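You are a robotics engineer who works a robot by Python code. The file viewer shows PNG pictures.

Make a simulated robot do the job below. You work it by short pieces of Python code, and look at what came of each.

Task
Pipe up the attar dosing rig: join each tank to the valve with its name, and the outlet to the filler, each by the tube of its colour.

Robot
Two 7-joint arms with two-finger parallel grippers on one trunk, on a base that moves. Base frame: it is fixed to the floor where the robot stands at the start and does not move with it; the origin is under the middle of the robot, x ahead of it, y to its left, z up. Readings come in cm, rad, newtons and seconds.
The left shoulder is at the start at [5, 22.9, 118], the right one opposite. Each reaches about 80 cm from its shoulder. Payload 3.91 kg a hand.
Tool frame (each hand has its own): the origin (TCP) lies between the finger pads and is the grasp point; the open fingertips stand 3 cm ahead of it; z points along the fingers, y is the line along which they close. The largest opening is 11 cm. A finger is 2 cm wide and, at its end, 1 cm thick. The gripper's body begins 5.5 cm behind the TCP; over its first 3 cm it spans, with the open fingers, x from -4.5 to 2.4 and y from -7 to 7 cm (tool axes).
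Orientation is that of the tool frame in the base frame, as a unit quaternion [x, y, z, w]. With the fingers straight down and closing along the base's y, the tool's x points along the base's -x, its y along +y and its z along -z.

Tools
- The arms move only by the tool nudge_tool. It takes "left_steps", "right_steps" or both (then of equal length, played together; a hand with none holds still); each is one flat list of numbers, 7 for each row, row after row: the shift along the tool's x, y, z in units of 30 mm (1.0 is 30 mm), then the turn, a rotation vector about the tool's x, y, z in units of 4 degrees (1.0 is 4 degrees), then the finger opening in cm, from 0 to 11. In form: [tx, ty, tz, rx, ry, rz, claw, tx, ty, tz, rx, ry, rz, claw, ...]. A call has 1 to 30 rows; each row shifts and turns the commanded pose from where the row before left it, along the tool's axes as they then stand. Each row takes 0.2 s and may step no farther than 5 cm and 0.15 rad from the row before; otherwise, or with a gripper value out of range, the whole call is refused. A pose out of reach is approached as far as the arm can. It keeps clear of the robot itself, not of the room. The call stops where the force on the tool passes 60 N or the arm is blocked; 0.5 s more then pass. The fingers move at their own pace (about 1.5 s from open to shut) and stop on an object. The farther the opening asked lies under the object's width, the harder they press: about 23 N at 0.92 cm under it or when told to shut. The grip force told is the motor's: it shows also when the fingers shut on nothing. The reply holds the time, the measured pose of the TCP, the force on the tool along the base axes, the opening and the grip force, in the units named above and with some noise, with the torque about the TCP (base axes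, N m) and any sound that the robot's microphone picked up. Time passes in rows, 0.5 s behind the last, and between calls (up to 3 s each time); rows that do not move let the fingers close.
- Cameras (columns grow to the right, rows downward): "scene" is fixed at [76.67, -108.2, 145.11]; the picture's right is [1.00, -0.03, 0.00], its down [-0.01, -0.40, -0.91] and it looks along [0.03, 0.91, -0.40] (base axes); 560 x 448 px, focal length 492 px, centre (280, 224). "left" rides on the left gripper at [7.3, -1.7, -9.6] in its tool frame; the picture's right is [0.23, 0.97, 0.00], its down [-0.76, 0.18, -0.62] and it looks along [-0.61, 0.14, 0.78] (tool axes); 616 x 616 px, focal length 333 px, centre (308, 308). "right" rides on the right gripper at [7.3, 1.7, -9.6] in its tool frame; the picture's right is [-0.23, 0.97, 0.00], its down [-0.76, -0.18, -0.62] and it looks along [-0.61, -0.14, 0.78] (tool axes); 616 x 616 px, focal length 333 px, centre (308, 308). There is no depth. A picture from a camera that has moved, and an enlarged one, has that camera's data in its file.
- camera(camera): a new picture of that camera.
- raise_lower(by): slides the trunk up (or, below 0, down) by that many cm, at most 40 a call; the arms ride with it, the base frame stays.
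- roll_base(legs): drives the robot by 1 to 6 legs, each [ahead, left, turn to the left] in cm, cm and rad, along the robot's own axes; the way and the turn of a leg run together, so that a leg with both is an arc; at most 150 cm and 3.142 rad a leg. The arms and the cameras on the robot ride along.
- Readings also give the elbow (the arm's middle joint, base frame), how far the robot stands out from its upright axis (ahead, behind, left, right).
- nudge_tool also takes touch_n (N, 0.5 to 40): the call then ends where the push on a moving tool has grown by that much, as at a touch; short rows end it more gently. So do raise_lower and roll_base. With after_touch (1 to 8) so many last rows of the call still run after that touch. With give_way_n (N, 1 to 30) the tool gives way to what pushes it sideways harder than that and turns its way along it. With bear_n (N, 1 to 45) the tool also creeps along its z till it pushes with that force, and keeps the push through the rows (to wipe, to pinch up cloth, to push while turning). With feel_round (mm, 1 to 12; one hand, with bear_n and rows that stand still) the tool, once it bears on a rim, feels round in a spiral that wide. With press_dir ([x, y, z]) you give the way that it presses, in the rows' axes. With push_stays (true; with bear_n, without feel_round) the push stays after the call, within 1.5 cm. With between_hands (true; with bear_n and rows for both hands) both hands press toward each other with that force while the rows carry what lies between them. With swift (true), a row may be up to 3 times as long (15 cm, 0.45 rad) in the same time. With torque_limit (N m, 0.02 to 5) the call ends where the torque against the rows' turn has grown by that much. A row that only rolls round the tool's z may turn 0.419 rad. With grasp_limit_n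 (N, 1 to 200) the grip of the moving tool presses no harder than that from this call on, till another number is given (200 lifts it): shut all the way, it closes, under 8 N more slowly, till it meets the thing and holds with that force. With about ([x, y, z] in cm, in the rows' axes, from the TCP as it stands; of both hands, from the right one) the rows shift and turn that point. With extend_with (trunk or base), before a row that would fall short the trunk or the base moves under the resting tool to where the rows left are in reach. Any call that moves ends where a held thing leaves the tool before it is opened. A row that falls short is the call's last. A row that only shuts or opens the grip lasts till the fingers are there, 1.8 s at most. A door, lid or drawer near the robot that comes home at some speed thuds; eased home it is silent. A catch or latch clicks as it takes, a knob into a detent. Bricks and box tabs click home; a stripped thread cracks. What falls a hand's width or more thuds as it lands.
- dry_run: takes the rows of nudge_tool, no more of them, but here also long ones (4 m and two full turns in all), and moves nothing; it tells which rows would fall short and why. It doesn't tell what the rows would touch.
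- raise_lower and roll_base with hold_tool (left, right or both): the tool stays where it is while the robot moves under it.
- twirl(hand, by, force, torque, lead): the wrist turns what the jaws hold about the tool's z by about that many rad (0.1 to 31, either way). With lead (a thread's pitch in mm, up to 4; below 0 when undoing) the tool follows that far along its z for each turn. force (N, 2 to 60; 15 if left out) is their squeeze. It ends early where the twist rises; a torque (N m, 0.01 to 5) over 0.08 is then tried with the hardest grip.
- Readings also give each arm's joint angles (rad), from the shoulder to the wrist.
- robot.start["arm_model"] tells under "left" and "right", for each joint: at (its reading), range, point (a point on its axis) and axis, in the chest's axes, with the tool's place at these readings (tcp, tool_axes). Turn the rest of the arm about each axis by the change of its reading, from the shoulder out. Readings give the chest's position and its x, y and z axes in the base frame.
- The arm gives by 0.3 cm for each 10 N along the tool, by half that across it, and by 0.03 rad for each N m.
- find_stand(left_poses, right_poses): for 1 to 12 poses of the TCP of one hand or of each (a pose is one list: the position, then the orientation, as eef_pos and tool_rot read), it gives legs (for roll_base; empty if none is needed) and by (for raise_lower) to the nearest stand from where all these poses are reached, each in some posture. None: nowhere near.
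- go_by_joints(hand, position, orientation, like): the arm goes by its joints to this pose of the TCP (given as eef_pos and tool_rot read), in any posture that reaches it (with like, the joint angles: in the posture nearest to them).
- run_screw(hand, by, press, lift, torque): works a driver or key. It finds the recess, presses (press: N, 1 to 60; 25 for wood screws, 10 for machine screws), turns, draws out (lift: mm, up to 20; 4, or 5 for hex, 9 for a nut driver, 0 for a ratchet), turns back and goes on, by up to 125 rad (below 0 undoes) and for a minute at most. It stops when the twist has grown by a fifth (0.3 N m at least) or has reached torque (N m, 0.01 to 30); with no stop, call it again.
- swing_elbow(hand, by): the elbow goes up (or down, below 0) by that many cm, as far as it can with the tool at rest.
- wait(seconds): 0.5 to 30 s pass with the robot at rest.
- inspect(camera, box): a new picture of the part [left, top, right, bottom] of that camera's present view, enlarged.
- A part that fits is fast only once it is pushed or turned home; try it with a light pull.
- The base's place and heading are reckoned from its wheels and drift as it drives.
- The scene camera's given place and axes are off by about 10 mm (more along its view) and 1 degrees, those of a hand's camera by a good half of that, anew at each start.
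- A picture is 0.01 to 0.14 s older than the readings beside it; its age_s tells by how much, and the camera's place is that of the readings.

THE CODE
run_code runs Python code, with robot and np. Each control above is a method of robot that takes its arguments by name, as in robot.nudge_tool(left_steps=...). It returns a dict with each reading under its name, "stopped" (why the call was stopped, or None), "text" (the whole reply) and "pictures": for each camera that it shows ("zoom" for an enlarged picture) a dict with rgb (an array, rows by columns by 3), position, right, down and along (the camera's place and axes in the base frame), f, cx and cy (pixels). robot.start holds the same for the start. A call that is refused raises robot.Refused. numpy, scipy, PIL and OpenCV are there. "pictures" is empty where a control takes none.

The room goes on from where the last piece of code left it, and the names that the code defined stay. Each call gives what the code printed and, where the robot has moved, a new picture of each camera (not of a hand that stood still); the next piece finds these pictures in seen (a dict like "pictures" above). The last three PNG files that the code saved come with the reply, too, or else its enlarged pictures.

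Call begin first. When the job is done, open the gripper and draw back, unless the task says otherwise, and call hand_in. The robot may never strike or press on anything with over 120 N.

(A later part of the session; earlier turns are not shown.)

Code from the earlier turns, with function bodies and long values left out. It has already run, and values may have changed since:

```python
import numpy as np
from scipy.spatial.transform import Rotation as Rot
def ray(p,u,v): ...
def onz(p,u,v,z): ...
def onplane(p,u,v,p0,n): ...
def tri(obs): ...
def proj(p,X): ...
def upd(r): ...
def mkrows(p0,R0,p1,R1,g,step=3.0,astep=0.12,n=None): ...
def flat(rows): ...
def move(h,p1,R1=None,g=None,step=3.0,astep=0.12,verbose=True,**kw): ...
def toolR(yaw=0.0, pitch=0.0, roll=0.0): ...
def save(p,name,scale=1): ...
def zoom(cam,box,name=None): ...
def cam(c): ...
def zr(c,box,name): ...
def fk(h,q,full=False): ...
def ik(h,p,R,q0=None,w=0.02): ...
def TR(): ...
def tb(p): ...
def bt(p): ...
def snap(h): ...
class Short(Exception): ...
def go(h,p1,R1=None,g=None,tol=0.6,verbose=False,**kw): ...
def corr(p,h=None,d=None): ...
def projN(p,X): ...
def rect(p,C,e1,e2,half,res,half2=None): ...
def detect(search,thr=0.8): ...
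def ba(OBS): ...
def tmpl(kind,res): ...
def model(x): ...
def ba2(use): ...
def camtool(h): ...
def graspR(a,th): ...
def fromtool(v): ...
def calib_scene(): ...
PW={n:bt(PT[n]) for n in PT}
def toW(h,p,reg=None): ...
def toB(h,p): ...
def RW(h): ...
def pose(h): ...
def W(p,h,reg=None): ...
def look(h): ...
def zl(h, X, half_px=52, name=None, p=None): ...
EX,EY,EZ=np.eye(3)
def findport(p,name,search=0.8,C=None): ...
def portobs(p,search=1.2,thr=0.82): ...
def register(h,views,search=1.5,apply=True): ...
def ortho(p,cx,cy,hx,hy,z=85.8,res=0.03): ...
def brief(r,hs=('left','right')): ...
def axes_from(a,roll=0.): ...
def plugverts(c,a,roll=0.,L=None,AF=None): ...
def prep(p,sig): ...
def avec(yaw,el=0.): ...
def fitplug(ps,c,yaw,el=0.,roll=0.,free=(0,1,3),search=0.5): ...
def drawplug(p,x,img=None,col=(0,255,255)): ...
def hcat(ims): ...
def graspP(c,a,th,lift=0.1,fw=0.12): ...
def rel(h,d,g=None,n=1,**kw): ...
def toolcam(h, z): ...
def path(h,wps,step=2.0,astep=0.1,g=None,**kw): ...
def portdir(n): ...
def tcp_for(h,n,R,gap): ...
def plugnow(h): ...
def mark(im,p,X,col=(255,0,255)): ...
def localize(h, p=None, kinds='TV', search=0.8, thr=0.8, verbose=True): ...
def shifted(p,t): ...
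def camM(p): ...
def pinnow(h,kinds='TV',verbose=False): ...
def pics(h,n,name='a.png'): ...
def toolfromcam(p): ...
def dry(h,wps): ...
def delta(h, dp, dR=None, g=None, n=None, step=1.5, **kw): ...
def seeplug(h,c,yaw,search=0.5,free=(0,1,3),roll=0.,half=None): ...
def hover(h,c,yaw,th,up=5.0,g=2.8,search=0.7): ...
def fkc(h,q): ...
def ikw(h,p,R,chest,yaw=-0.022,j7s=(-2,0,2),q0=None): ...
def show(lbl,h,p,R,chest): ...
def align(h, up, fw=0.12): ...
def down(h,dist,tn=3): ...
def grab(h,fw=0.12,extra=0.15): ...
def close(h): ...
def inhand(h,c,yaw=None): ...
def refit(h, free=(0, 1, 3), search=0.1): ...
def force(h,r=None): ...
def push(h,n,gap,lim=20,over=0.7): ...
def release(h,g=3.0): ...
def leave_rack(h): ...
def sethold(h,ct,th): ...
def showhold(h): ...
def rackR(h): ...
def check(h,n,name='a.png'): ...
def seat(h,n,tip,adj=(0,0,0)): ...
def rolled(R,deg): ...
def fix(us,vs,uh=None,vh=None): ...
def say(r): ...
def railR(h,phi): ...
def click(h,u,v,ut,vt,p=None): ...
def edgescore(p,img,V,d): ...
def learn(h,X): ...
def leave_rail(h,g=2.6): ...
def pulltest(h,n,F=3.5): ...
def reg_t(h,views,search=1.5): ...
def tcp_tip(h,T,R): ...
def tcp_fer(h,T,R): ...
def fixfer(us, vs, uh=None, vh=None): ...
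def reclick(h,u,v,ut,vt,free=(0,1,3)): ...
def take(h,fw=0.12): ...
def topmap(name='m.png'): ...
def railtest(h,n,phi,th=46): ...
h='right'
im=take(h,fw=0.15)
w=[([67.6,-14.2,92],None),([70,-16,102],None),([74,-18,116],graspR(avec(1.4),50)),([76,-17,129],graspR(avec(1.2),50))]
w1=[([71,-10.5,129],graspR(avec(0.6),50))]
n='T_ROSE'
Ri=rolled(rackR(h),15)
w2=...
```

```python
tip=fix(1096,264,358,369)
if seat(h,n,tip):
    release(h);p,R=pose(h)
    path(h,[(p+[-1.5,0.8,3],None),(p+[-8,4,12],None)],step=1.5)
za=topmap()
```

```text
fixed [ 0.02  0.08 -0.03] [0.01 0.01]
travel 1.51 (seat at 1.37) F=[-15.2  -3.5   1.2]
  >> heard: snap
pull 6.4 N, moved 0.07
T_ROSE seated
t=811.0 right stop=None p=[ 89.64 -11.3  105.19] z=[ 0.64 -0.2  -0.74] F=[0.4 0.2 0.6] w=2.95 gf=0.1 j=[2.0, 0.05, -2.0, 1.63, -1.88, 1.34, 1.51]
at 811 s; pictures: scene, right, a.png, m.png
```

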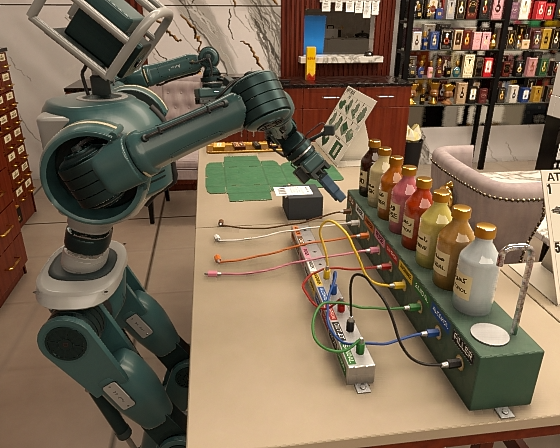

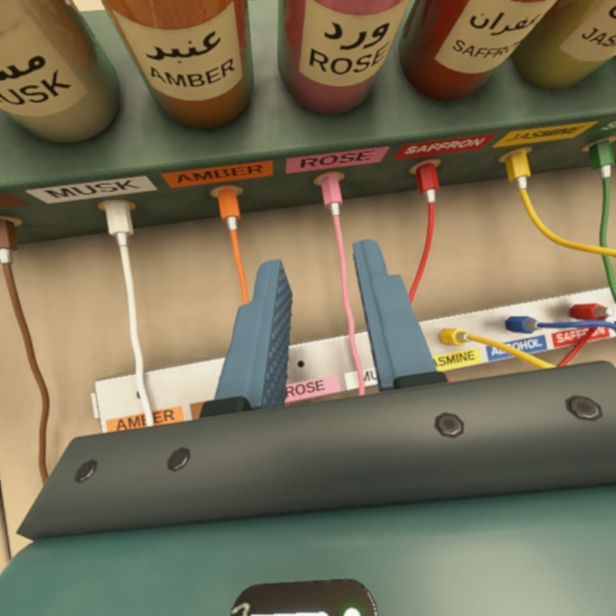

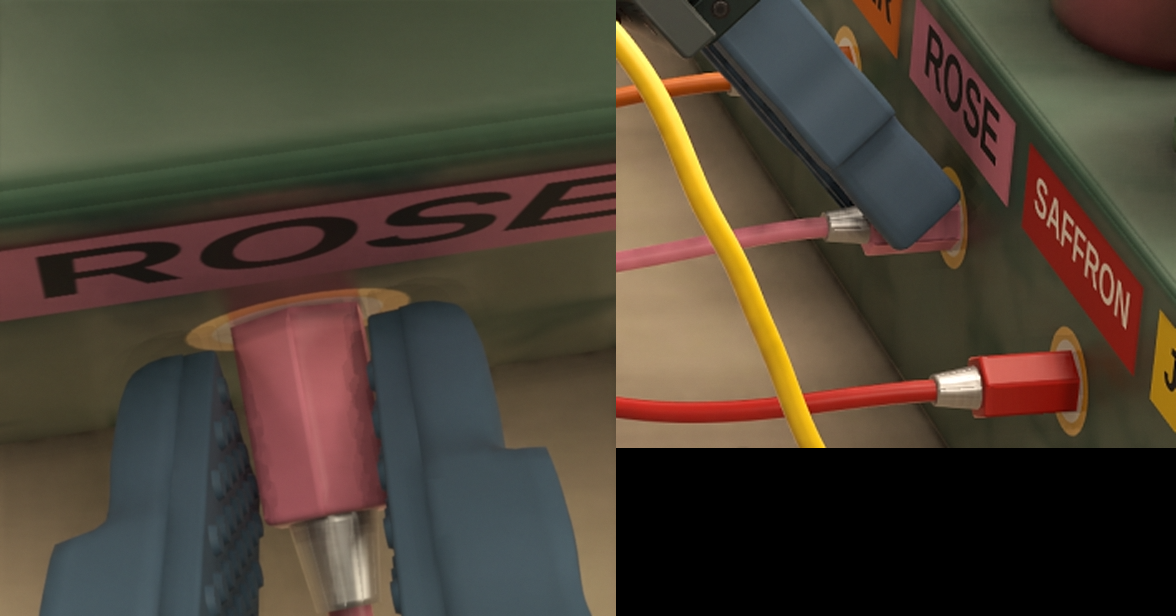

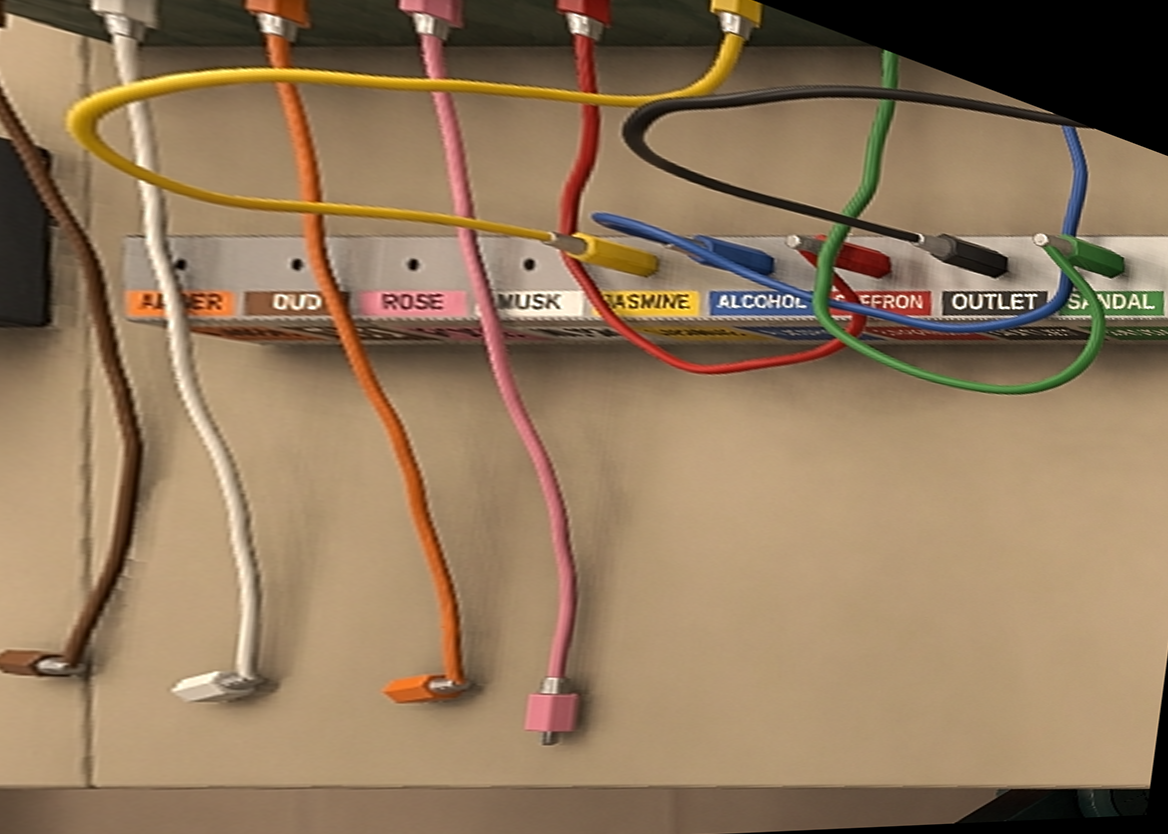

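```python
ch=[37.0,-11.2,118]
for lbl,c,yaw in (('pink',[60.1,-13.1,85.8],173),('orange',[61.6,-5.1,85.8],94),('white',[61.8,7.6,85.8],100),('brown',[63.3,19.3,85.8],88)):
    a=avec(np.radians(yaw))
    for cz in (118,124):
        show(lbl,'right',graspP(c,a,46),graspR(a,46),[37,-11.2,cz])
    show(lbl,'left',graspP(c,a,46),graspR(a,46),[37,-11.2,118])
def railR2(phi,th=46):
    t=np.radians(th);f=avec(np.radians(phi));z=np.sin(t)*f-np.cos(t)*EZ;x=-np.cos(t)*f-np.sin(t)*EZ
    return Rot.from_matrix(np.array([x,np.cross(z,x),z]).T)
for nn in ('V_MUSK','V_ROSE','V_OUD','V_AMBER'):
    for phi in (0,20):
        R=railR2(phi);show(nn+' %d'%phi,'right',PW[nn]+[0,0,1.3]-R.apply([-0.2,0,2.9]),R,ch)
print(robot.start['arm_model']['right'].keys() if hasattr(robot.start['arm_model']['right'],'keys') else '')
print(robot.start['arm_model']['right'])
```

```text
pink right [37, -11.2, 118] margin 0.61 q=[ 1.28  0.35 -1.77  1.76 -1.12  1.4  -1.73] elbow=[ 70. -44. 109.]
pink right [37, -11.2, 124] margin 0.61 q=[ 1.13  0.32 -1.77  1.63 -1.24  1.4  -1.81] elbow=[ 68. -43. 111.]
pink left [37, -11.2, 118] margin 0.54 q=[ 1.34  0.15 -1.83  1.62 -1.06  1.47 -1.87] elbow=[ 73.  14. 110.]
orange right [37, -11.2, 118] margin 0.28 q=[ 0.74  0.58 -1.41  2.24 -2.21  0.97 -0.15] elbow=[ 60. -50.  98.]
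orange right [37, -11.2, 124] margin 0.42 q=[ 0.56  0.56 -1.37  2.1  -2.26  0.9  -0.32] elbow=[ 56. -49. 101.]
orange left [37, -11.2, 118] margin 0.24 q=[ 1.55 -0.17 -2.1   1.8  -1.36  1.74 -2.67] elbow=[ 73.   4. 116.]
white right [37, -11.2, 118] margin 0.54 q=[ 0.99  0.14 -1.62  1.89 -2.13  0.86 -0.03] elbow=[ 67. -37. 101.]
white right [37, -11.2, 124] margin 0.55 q=[ 0.85  0.15 -1.63  1.76 -2.19  0.8  -0.17] elbow=[ 65. -37. 103.]
white left [37, -11.2, 118] margin 0.34 q=[ 1.62  0.22 -2.23  2.13 -1.49  1.67 -2.64] elbow=[ 73.  16. 118.]
brown right [37, -11.2, 118] margin 0.17 q=[ 0.99 -0.24 -1.65  1.52 -2.33  0.86  0.28] elbow=[ 66. -26. 102.]
brown right [37, -11.2, 124] margin 0.17 q=[ 0.84 -0.23 -1.67  1.39 -2.4   0.77  0.17] elbow=[ 64. -26. 104.]
brown left [37, -11.2, 118] margin 0.10 q=[ 1.68  0.61 -2.42  2.36 -1.92  1.72 -2.9 ] elbow=[ 69.  28. 119.]
V_MUSK 0 right [37.0, -11.2, 118] margin 0.47 q=[ 1.3   0.48 -1.73  2.05  0.42 -1.49  1.68] elbow=[ 69. -47. 110.]
V_MUSK 20 right [37.0, -11.2, 118] margin 0.41 q=[ 1.11  0.67 -1.52  2.1   0.41 -1.2   1.21] elbow=[ 64. -52. 107.]
V_ROSE 0 right [37.0, -11.2, 118] margin 0.49 q=[ 1.39  0.24 -1.81  1.9   0.51 -1.51  1.8 ] elbow=[ 71. -40. 112.]
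V_ROSE 20 right [37.0, -11.2, 118] margin 0.52 q=[ 1.17  0.45 -1.58  1.99  0.4  -1.28  1.31] elbow=[ 68. -46. 107.]
V_OUD 0 right [37.0, -11.2, 118] margin 0.43 q=[ 1.38  0.03 -1.79  1.71  0.55 -1.53  1.8 ] elbow=[ 72. -34. 112.]
V_OUD 20 right [37.0, -11.2, 118] margin 0.62 q=[ 1.29  0.22 -1.7   1.84  0.45 -1.29  1.44] elbow=[ 71. -40. 109.]
V_AMBER 0 right [37.0, -11.2, 118] margin 0.24 q=[ 1.26 -0.17 -1.68  1.48  0.47 -1.57  1.69] elbow=[ 70. -28. 108.]
V_AMBER 20 right [37.0, -11.2, 118] margin 0.41 q=[ 1.24  0.01 -1.65  1.65  0.44 -1.33  1.41] elbow=[ 71. -33. 108.]
dict_keys(['at', 'range', 'point', 'axis', 'slides', 'tcp', 'tool_axes'])
{'at': [1.56975, 0.74002, -1.19276, 1.59872, -1.56067, 1.94814, -2.2808], 'range': [[-1.15192, 2.96706], [-0.40143, 2.56563], [-2.56563, 2.56563], [0.03491, 2.51327], [-2.86234, 2.86234], [-2.00713, 2.00713], [-3.00197, 3.00197]], 'point': [[5.0, -16.46, 0.0], [5.0, -22.9, 0.0], [11.87, -29.17, -0.01], [29.15, -42.43, 0.71], [36.48, -36.97, 4.27], [48.85, -22.59, 11.78], [48.85, -22.59, 6.28]], 'axis': [[0.0, -1.0, 0.0], [-0.0011, 0.0, -1.0], [0.7385, -0.6743, -0.0008], [-0.2478, -0.2725, 0.9297], [0.6062, 0.7049, 0.3682], [-0.7581, 0.6521, -0.0001], [-0.0001, -0.0003, -1.0]], 'slides': [False, False, False, False, False, False, False], 'tcp': [48.84, -22.6, -7.22], 'tool_axes': [[-1.0, 0.0003, 0.0001], [0.0003, 1.0, -0.0003], [-0.0001, -0.0003, -1.0]]}
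at 811 s; pictures: none, as the robot has not moved
```

```python
c=[60.1,-13.1,85.8];a=avec(np.radians(173))
w=[([79,-6,108],graspR(avec(0.7),50)),([71,-5,103],graspR(avec(1.6),50)),([65,-10,98],graspR(avec(2.4),48)),([62.5,-13,95],graspR(a,46))]
dry(h,w+[(graspP(c,a,46),None)])
path(h,w,step=2.2,astep=0.1,g=2.8)
im=hover(h,c,np.radians(173),46,up=3);save(im,'a.png')
```

```text
every row is in reach
t=818.6 right stop=None p=[ 62.43 -13.04  94.98] z=[-0.69  0.09 -0.72] F=[-0.5 -0.4 -0.1] w=2.79 gf=0.0 j=[1.43, 0.36, -1.71, 1.83, -0.98, 1.44, -1.66]
t=819.6 right stop=None p=[ 61.99 -13.33  90.89] z=[-0.69  0.08 -0.72] F=[ 0.4 -0.5  0. ] w=2.79 gf=0.0 j=[1.37, 0.35, -1.78, 1.8, -1.04, 1.4, -1.7]
plug [ 60.614 -12.871  85.79    3.009] 5.44
at 820 s; pictures: scene, right, a.png
```

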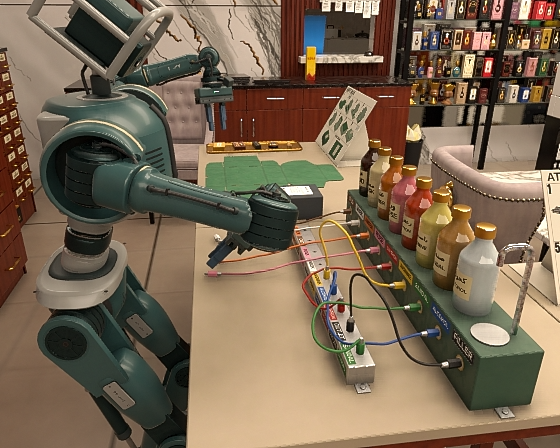

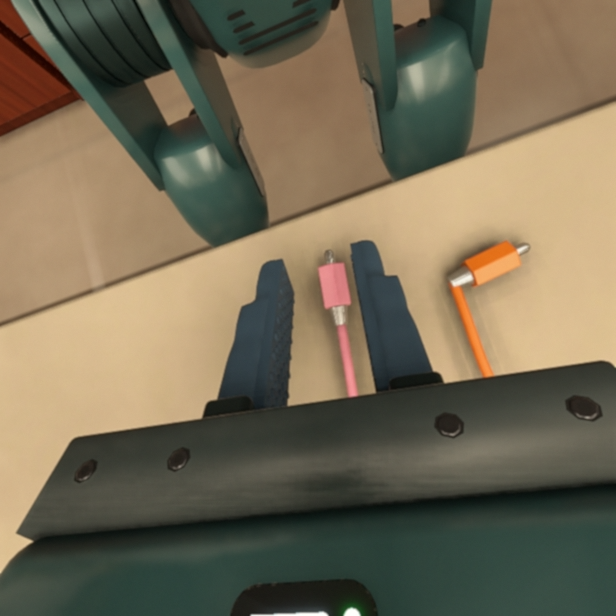

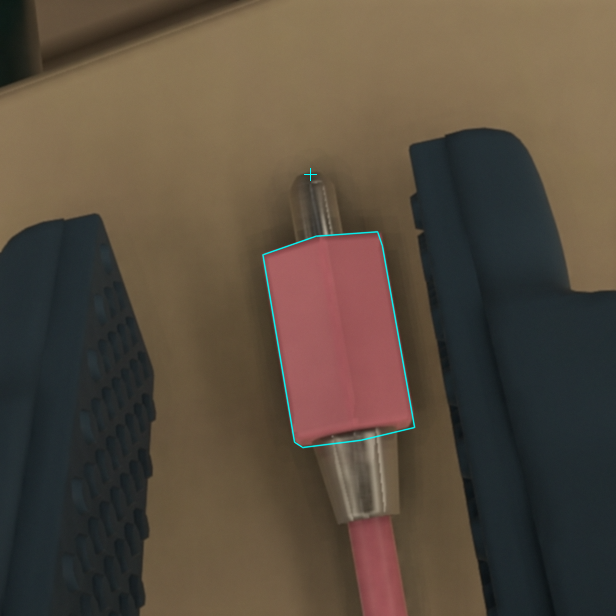

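```python
im=take(h,fw=0.18);save(im,'b.png')
n='V_ROSE';R0=pose(h)[1];Rr=railR(h,0)
from scipy.spatial.transform import Slerp
sl=Slerp([0,1],Rot.concatenate([R0,Rr]))
def wf(F,R): return (tcp_fer(h,F,R),R)
p0=pose(h)[0]
w=[(p0+[1.2,0.2,3],None),wf([67,-10,94],sl(0.3)),wf([73,-5,97.5],sl(0.65)),wf([80,-2,98],Rr)]
w2=[wf([85,-5,97],Rr),wf([85.7,-11,96.5],Rr),(tcp_for(h,n,Rr,1.0),Rr)]
dry(h,w+w2)
```

```text
t=821.7 right stop=None p=[ 62.35 -13.07  87.88] z=[-0.69  0.08 -0.72] F=[-0.5 -0.6 -0.3] w=2.79 gf=0.0 j=[1.31, 0.32, -1.81, 1.73, -1.09, 1.38, -1.75]
open: tcp z 87.95 / 87.82 in tool [-0.15 -0.08  2.86] [0.721 0.008 0.693] 5.75
t=823.5 right stop=None p=[ 62.3  -12.99  87.84] z=[-0.69  0.09 -0.72] F=[-1.4  0.4 -0.1] w=1.45 gf=23.5 j=[1.31, 0.33, -1.81, 1.74, -1.09, 1.37, -1.74]
every row is in reach
at 824 s; pictures: scene, right, b.png
```

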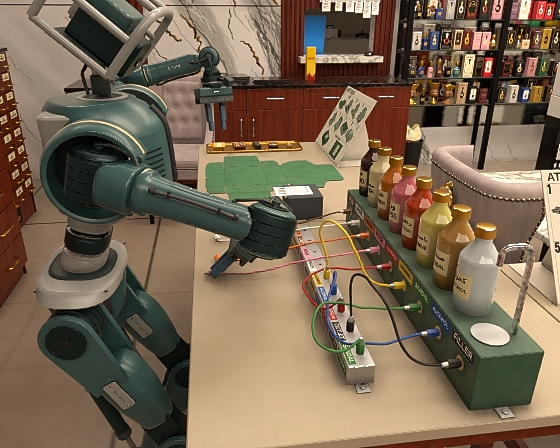

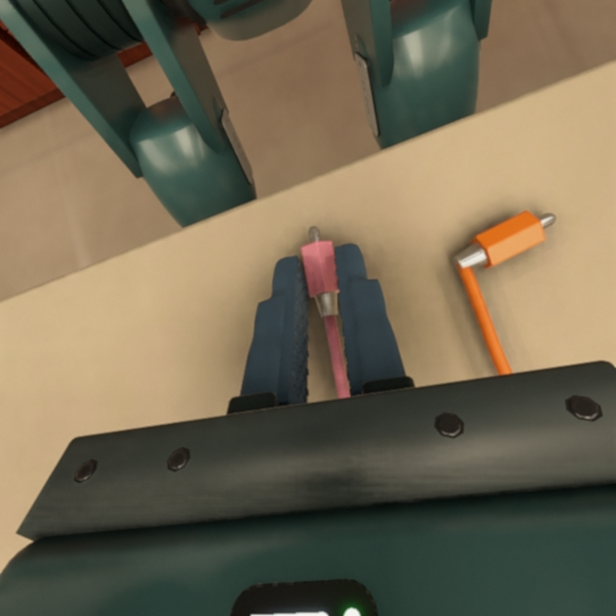

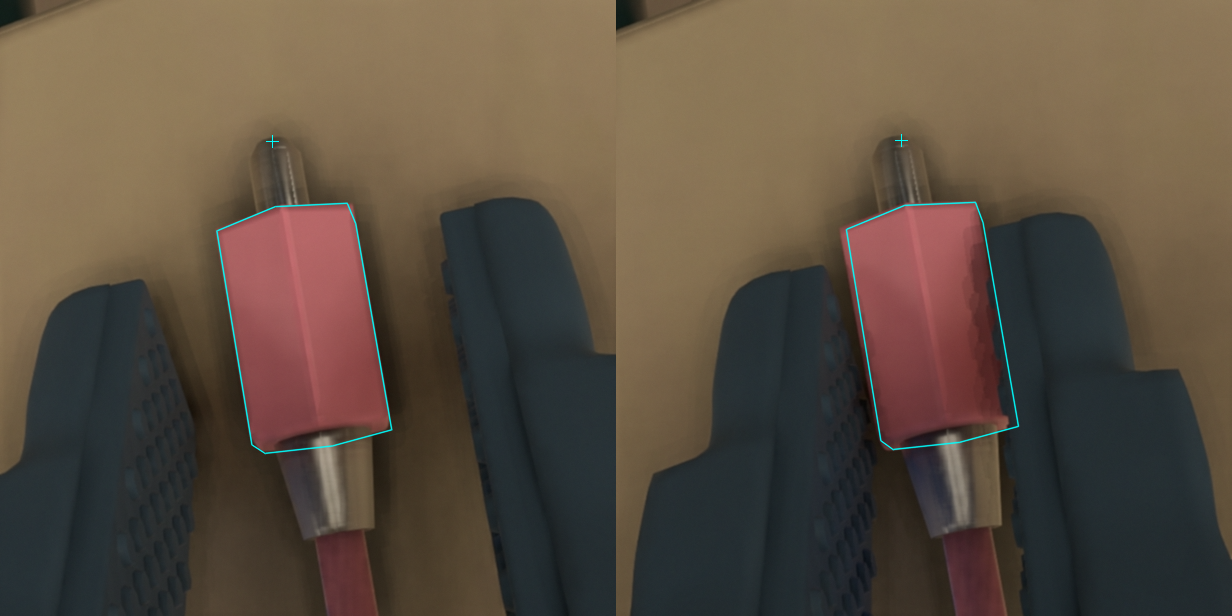

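```python
path(h,w,step=1.3,astep=0.08)
robot.wait(seconds=1)
def sideview(X=[85,-8,92],half=70,name='m.png'):
    z=zl('scene',np.array(X,float),half);save(z['rgb'],name,2);return z
z=sideview()
```

```text
t=828.5 right stop=None p=[77.66 -2.14 97.85] z=[ 0.72  0.   -0.69] F=[-0.7 -0.4 -0.1] w=1.45 gf=23.0 j=[1.9, -0.21, -2.02, 1.85, -2.13, 1.39, -0.95]
at 830 s; pictures: scene, right, m.png
```

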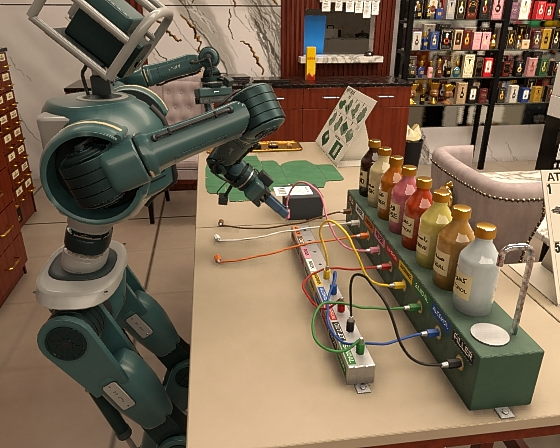

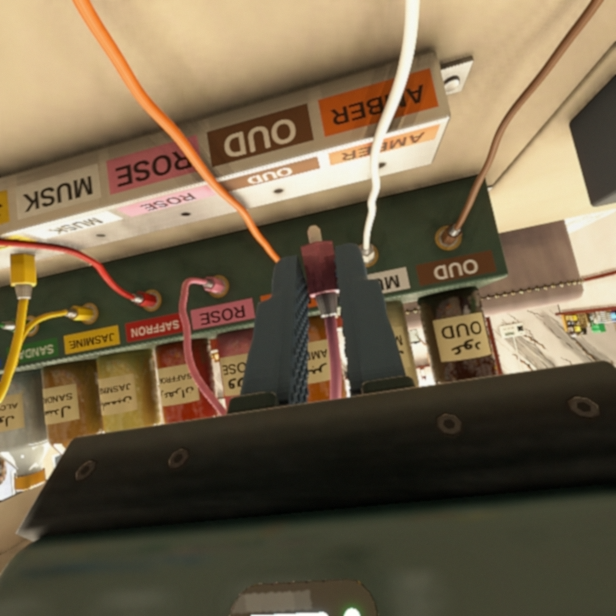

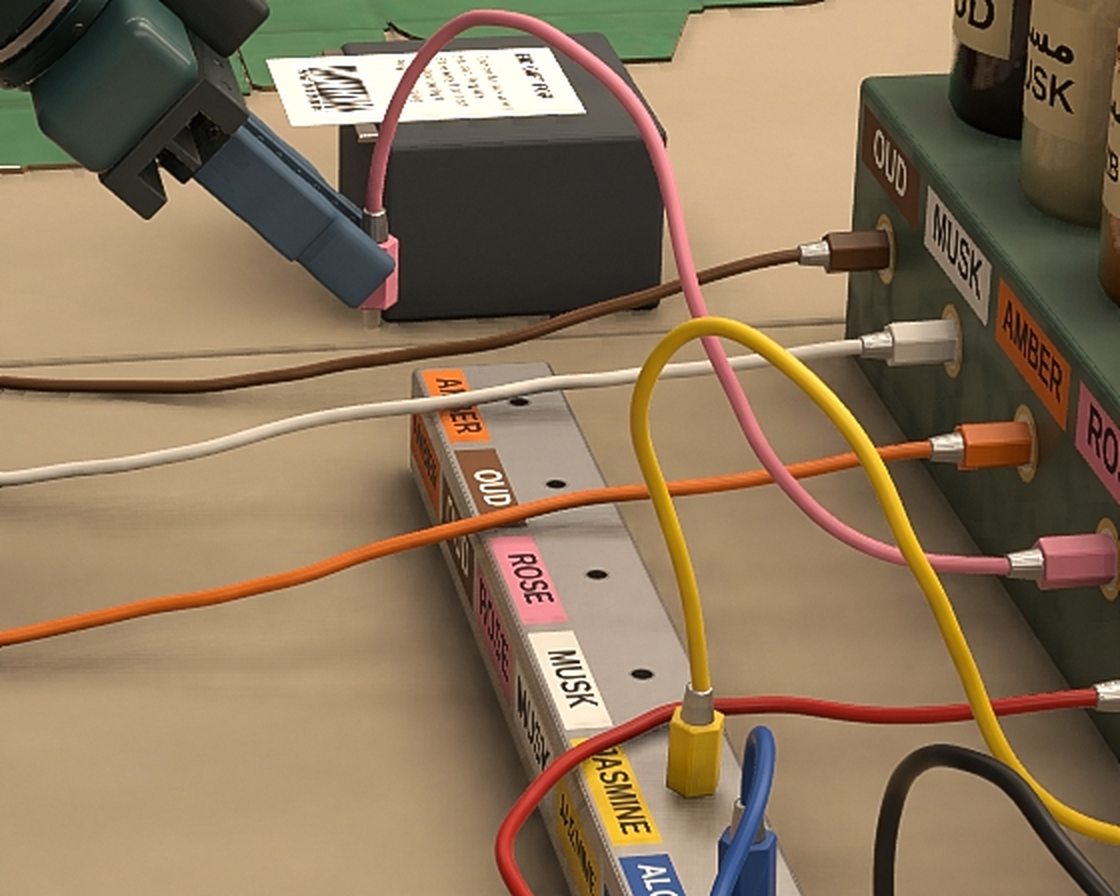

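```python
path(h,w2,step=1.2,astep=0.08);tip=check(h,n)
```

```text
t=832.5 right stop=None p=[ 83.45 -10.91  94.13] z=[ 0.72 -0.01 -0.7 ] F=[-0.6  0.6  0.1] w=1.45 gf=23.0 j=[1.86, 0.04, -2.2, 1.92, -2.33, 1.23, -0.98]
loc ['V_OUD', 'V_ROSE', 'V_MUSK'] [-0.07 -0.1  -0.15] 0.52
tip-port [0.07 0.11 1.06] [ 0. -0. -1.]
at 833 s; pictures: scene, right, a.png
```

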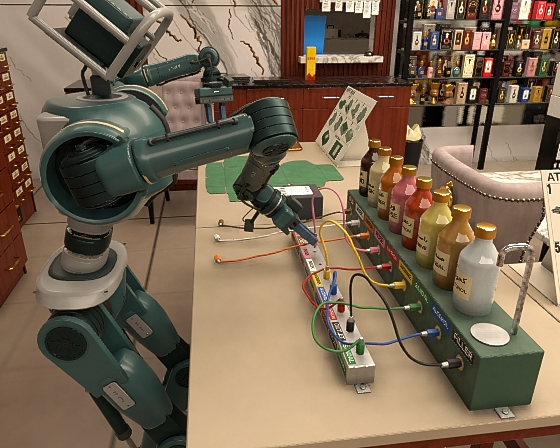

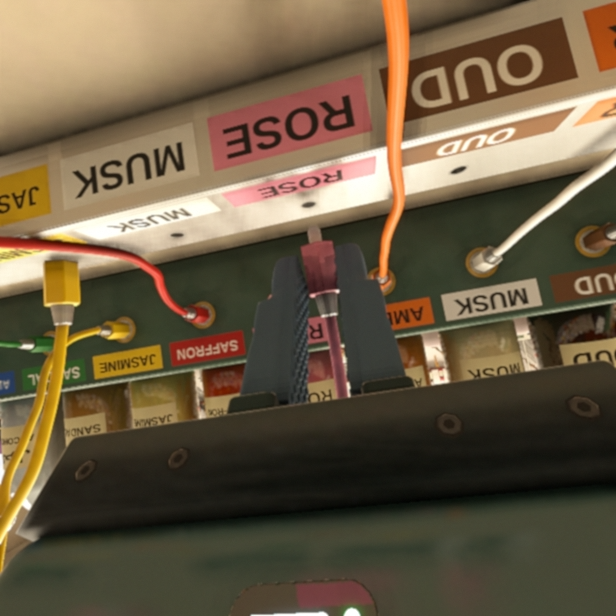

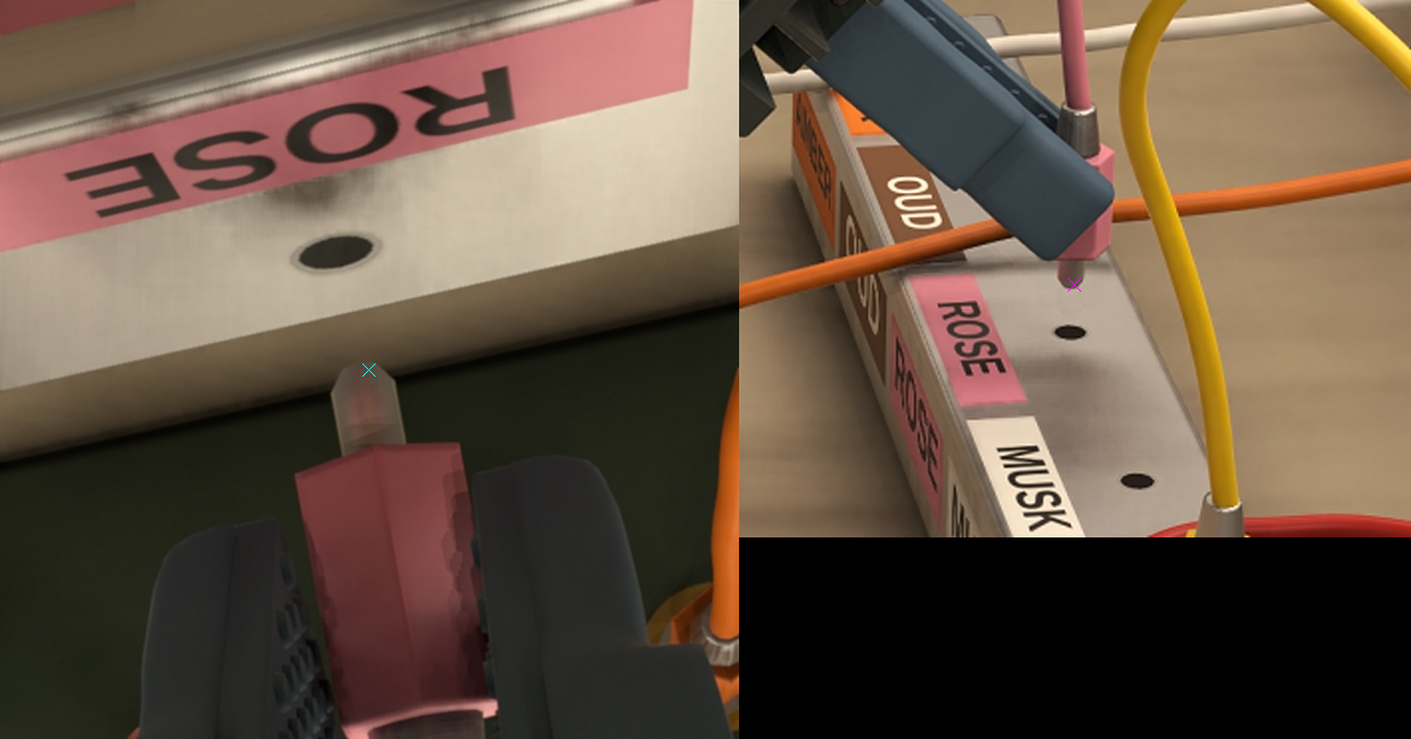

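```python
tip=fix(1070,287,360,369)
def leave_rail(h,dy=2):
    release(h,2.4);p,R=pose(h)
    path(h,[(p+[-3,0,2],None),(p+[-6,dy,11],None)],step=1.3)
if seat(h,n,tip): leave_rail(h)
z=sideview()
```

```text
fixed [-0.12 -0.07  0.  ] [0.02 0.02]
travel 1.39 (seat at 1.37) F=[-1.7 -1.7 10.1]
  >> heard: snap
pull 7.3 N, moved 0.10
V_ROSE seated
t=844.8 right stop=None p=[ 77.65  -9.16 102.69] z=[ 0.72 -0.   -0.69] F=[0.2 0.7 0.5] w=2.37 gf=0.1 j=[2.04, 0.04, -1.99, 2.1, -2.09, 1.38, -0.98]
at 845 s; pictures: scene, right, a.png, m.png
```

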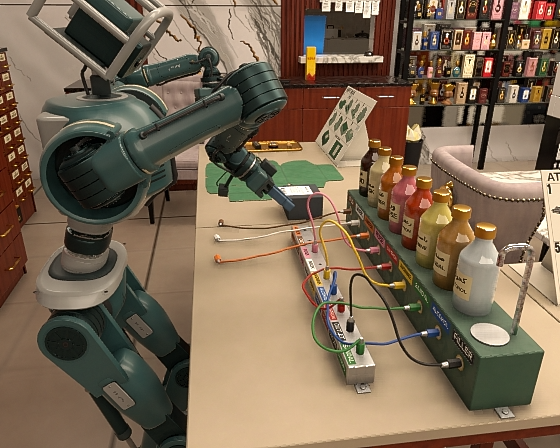

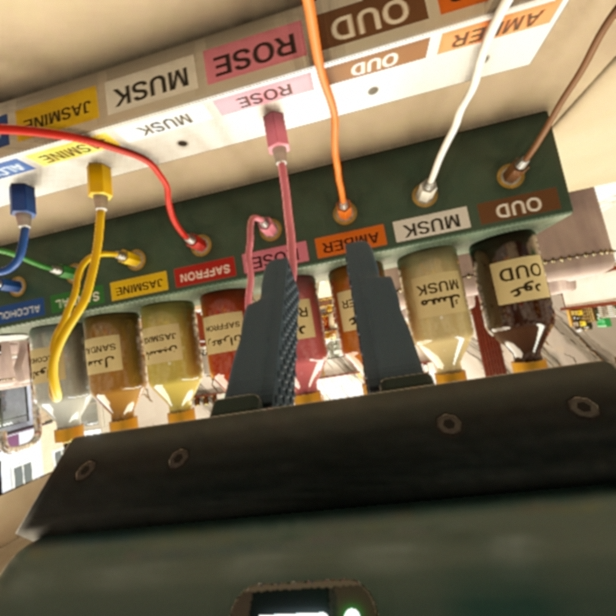

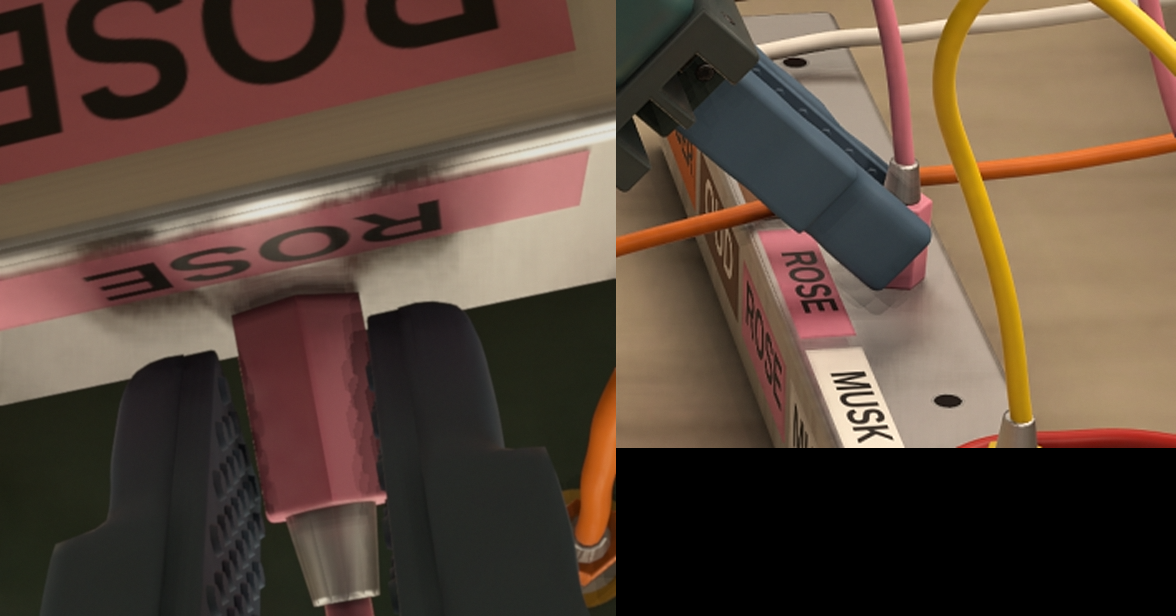

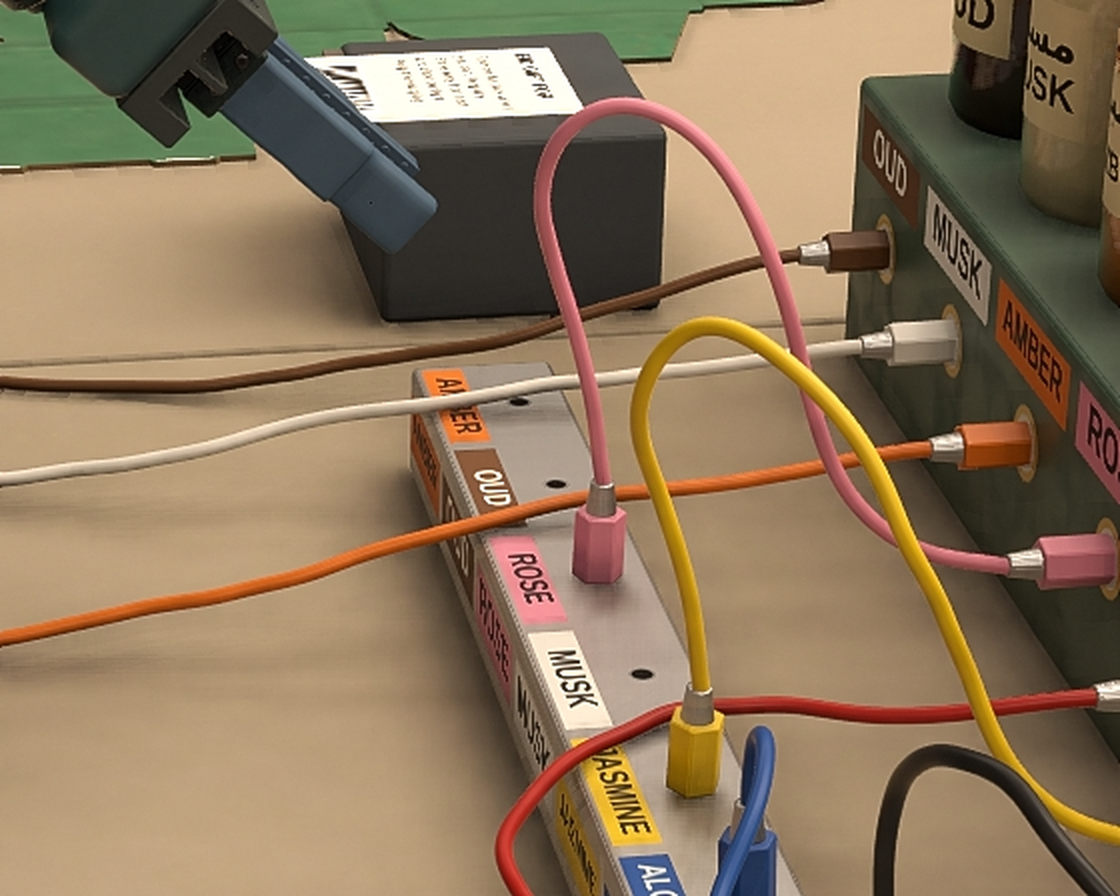

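```python
c=[61.6,-5.1,85.8];a=avec(np.radians(94));Rg=graspR(a,46)
sl=Slerp([0,1],Rot.concatenate([pose(h)[1],Rg]))
w=[([73,-3,101],sl(0.35)),([66,-3,97],sl(0.7)),([62.2,-6,93],Rg)]
dry(h,w+[(graspP(c,a,46),None)])
path(h,w,step=2.0,astep=0.09,g=2.8)
im=hover(h,c,np.radians(94),46,up=3);save(im,'a.png')
```

```text
every row is in reach
t=850.1 right stop=None p=[62.22 -5.91 93.27] z=[-0.05  0.69 -0.72] F=[-0.  -0.3 -0.3] w=2.85 gf=0.1 j=[1.23, 0.52, -1.71, 2.3, -2.13, 0.79, 0.2]
t=850.9 right stop=None p=[61.7  -6.98 90.75] z=[-0.05  0.69 -0.72] F=[-0.6  0.1 -0.4] w=2.85 gf=0.0 j=[1.17, 0.57, -1.75, 2.29, -2.19, 0.74, 0.15]
plug [61.695 -5.294 85.79   1.722] 6.51
at 851 s; pictures: scene, right, a.png
```

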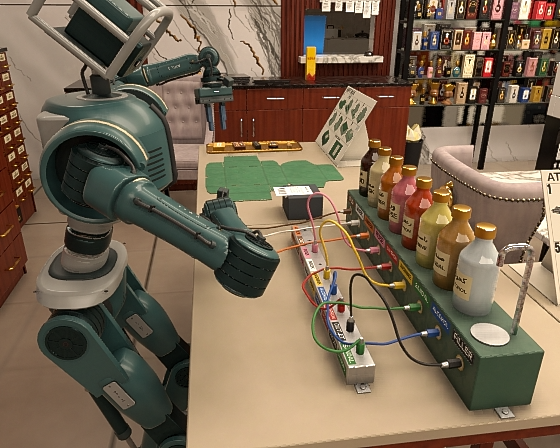

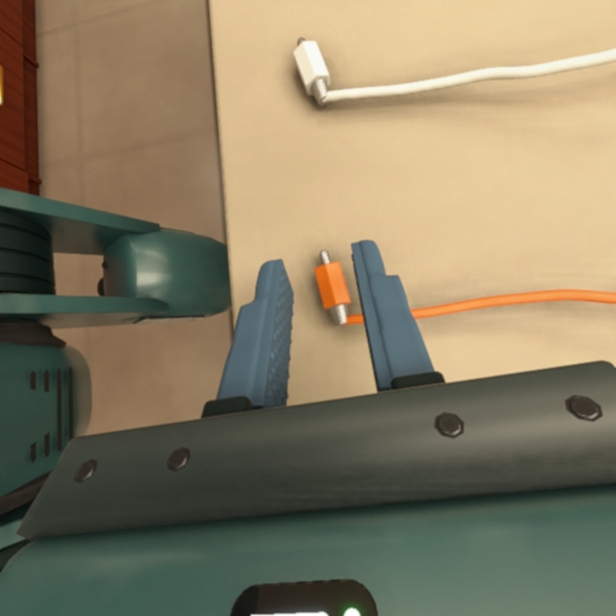

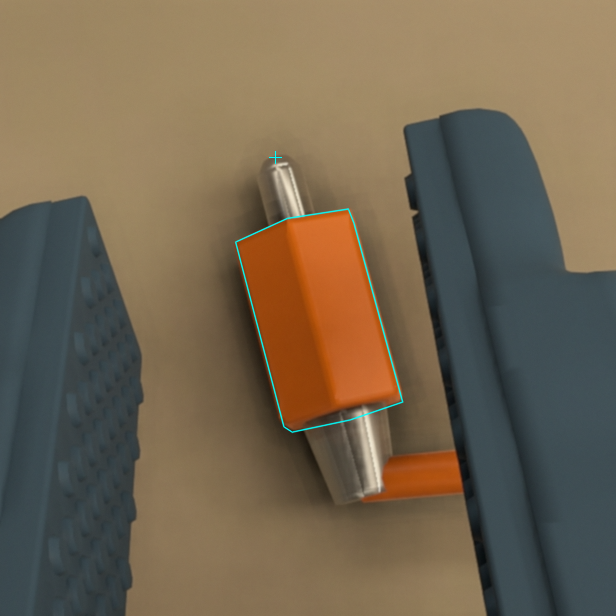

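```python
im=take(h,fw=0.18);save(im,'b.png')
n='V_AMBER';R0=pose(h)[1];Rr=railR(h,8)
sl=Slerp([0,1],Rot.concatenate([R0,Rr]))
p0=pose(h)[0]
w=[(p0+[1.2,1.0,3],None),wf([67.5,-1,92.5],sl(0.3)),wf([73,3,94.5],sl(0.65)),wf([80,3,95],Rr)]
w2=[wf([84,0,95],Rr),(tcp_tip(h,[85.74,-1,90.3],Rr),Rr),(tcp_tip(h,[85.74,5.3,89.3],Rr),Rr),(tcp_for(h,n,Rr,1.0),Rr)]
dry(h,w+w2)
```

```text
t=853.1 right stop=None p=[62.18 -7.2  87.8 ] z=[-0.1   0.69 -0.72] F=[ 0.4  0.2 -0.2] w=2.85 gf=0.0 j=[1.18, 0.56, -1.83, 2.2, -2.11, 0.64, -0.02]
open: tcp z 87.94 / 87.95 in tool [-0.18 -0.    2.81] [ 0.719 -0.002  0.694] 6.88
t=855.2 right stop=None p=[61.96 -7.27 87.95] z=[-0.1   0.69 -0.72] F=[0.2 0.4 0.1] w=1.48 gf=23.6 j=[1.18, 0.56, -1.83, 2.2, -2.11, 0.65, -0.02]
every row is in reach
at 855 s; pictures: scene, right, b.png
```

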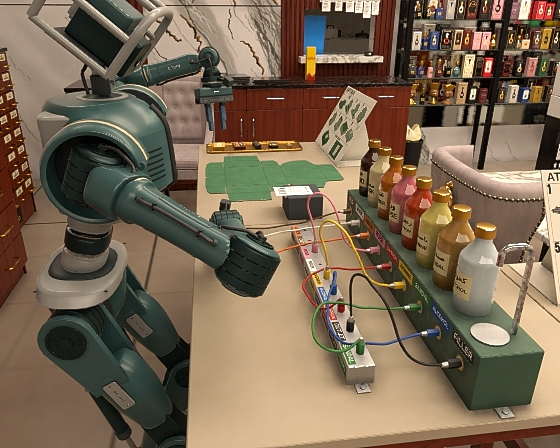

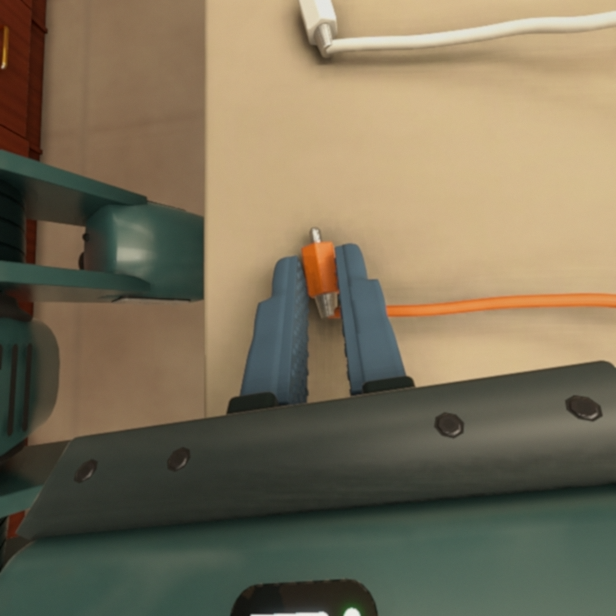

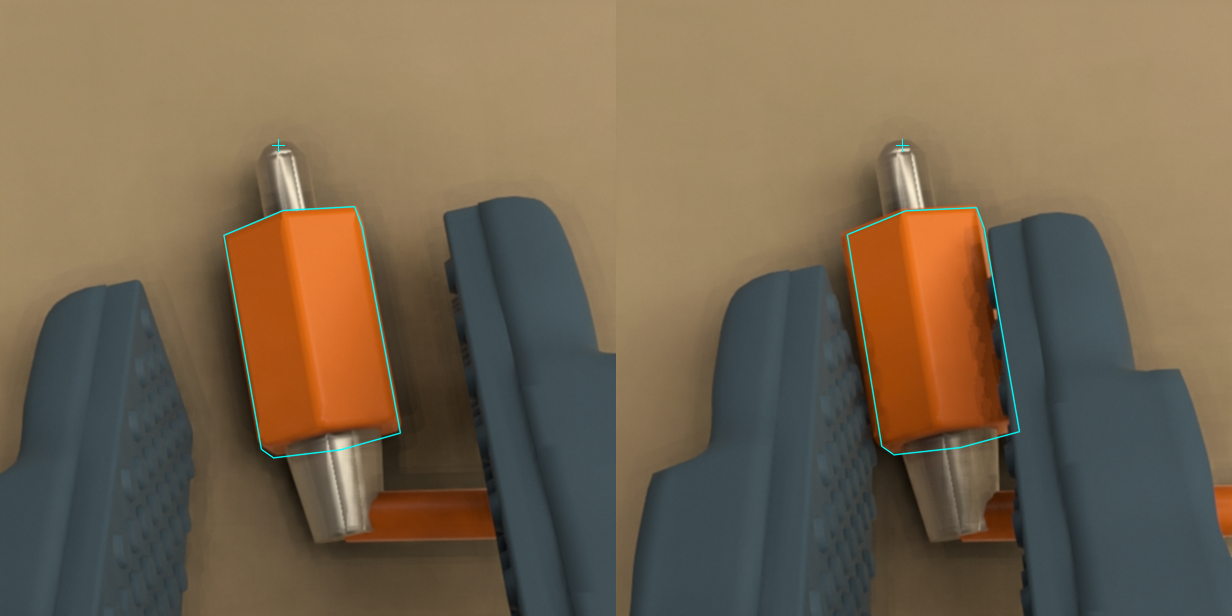

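```python
Ry=Rot.from_euler('z',np.radians(75))*R0
sl=Slerp([0,1],Rot.concatenate([Ry,Rr]))
w=[(p0+[0.8,0.5,2.5],None),wf([65.5,-3,89.5],Ry),wf([69,1,91.5],sl(0.4)),wf([73,3,93],sl(0.75)),wf([77.5,4,94],Rr)]
dry(h,w+w2)
path(h,w,step=1.2,astep=0.08);robot.wait(seconds=0.5)
z=sideview([82,-2,91],55)
```

```text
every row is in reach
t=864.2 right stop=None p=[75.17  3.71 93.7 ] z=[ 0.71  0.1  -0.7 ] F=[ 0.  -0.5  0. ] w=1.48 gf=22.5 j=[1.67, -0.31, -1.98, 1.72, -2.3, 1.44, -1.07]
at 865 s; pictures: scene, right, m.png
```

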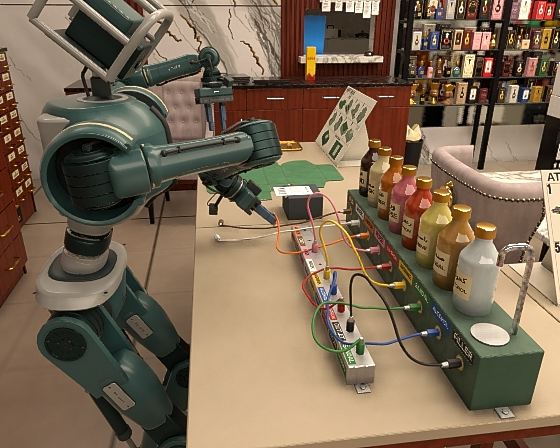

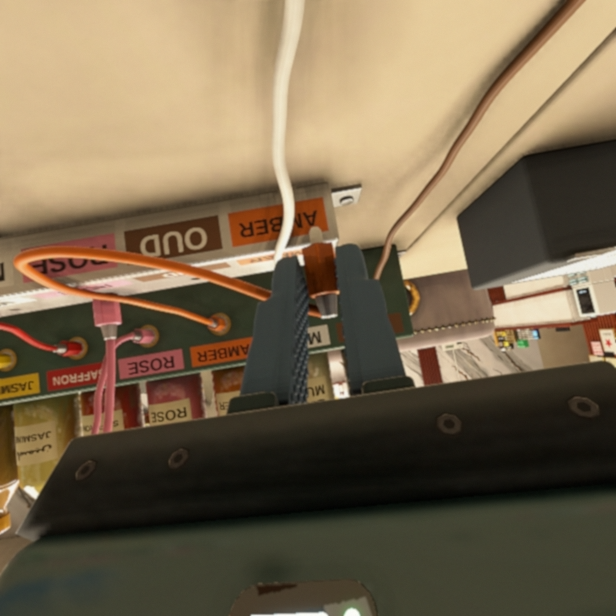

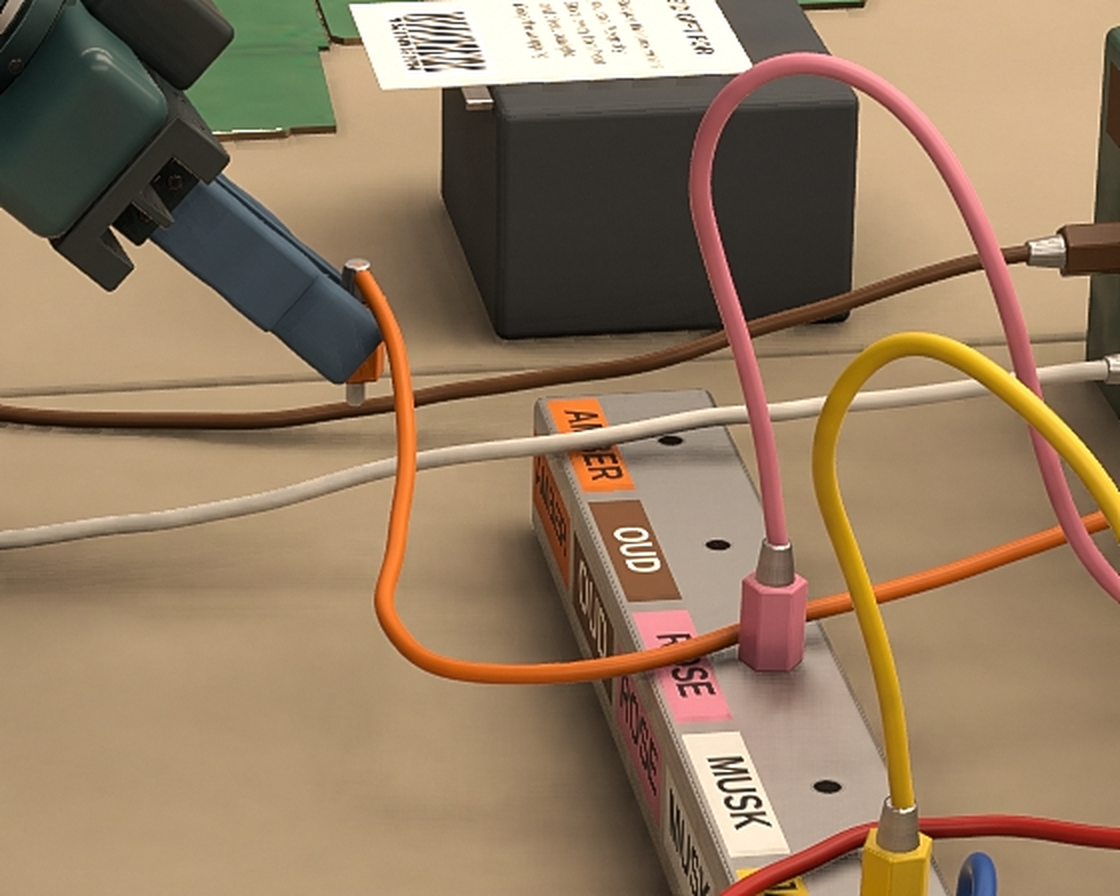

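```python
path(h,[wf([81,2,95.2],Rr),wf([84.5,-0.8,95.2],Rr),(tcp_tip(h,[85.74,-1,90.3],Rr),Rr)],step=1.0)
tip=check(h,n)
```

```text
t=867.5 right stop=None p=[83.49 -1.39 94.06] z=[ 0.71  0.1  -0.7 ] F=[-0.5 -0.2  0.2] w=1.48 gf=22.7 j=[1.71, -0.11, -2.03, 1.69, -2.33, 1.25, -1.21]
loc ['V_OUD'] [-0.   -0.04  0.02] 0.01
tip-port [ 0.08 -3.15  1.13] [-0.002  0.001 -1.   ]
at 868 s; pictures: scene, right, a.png
```

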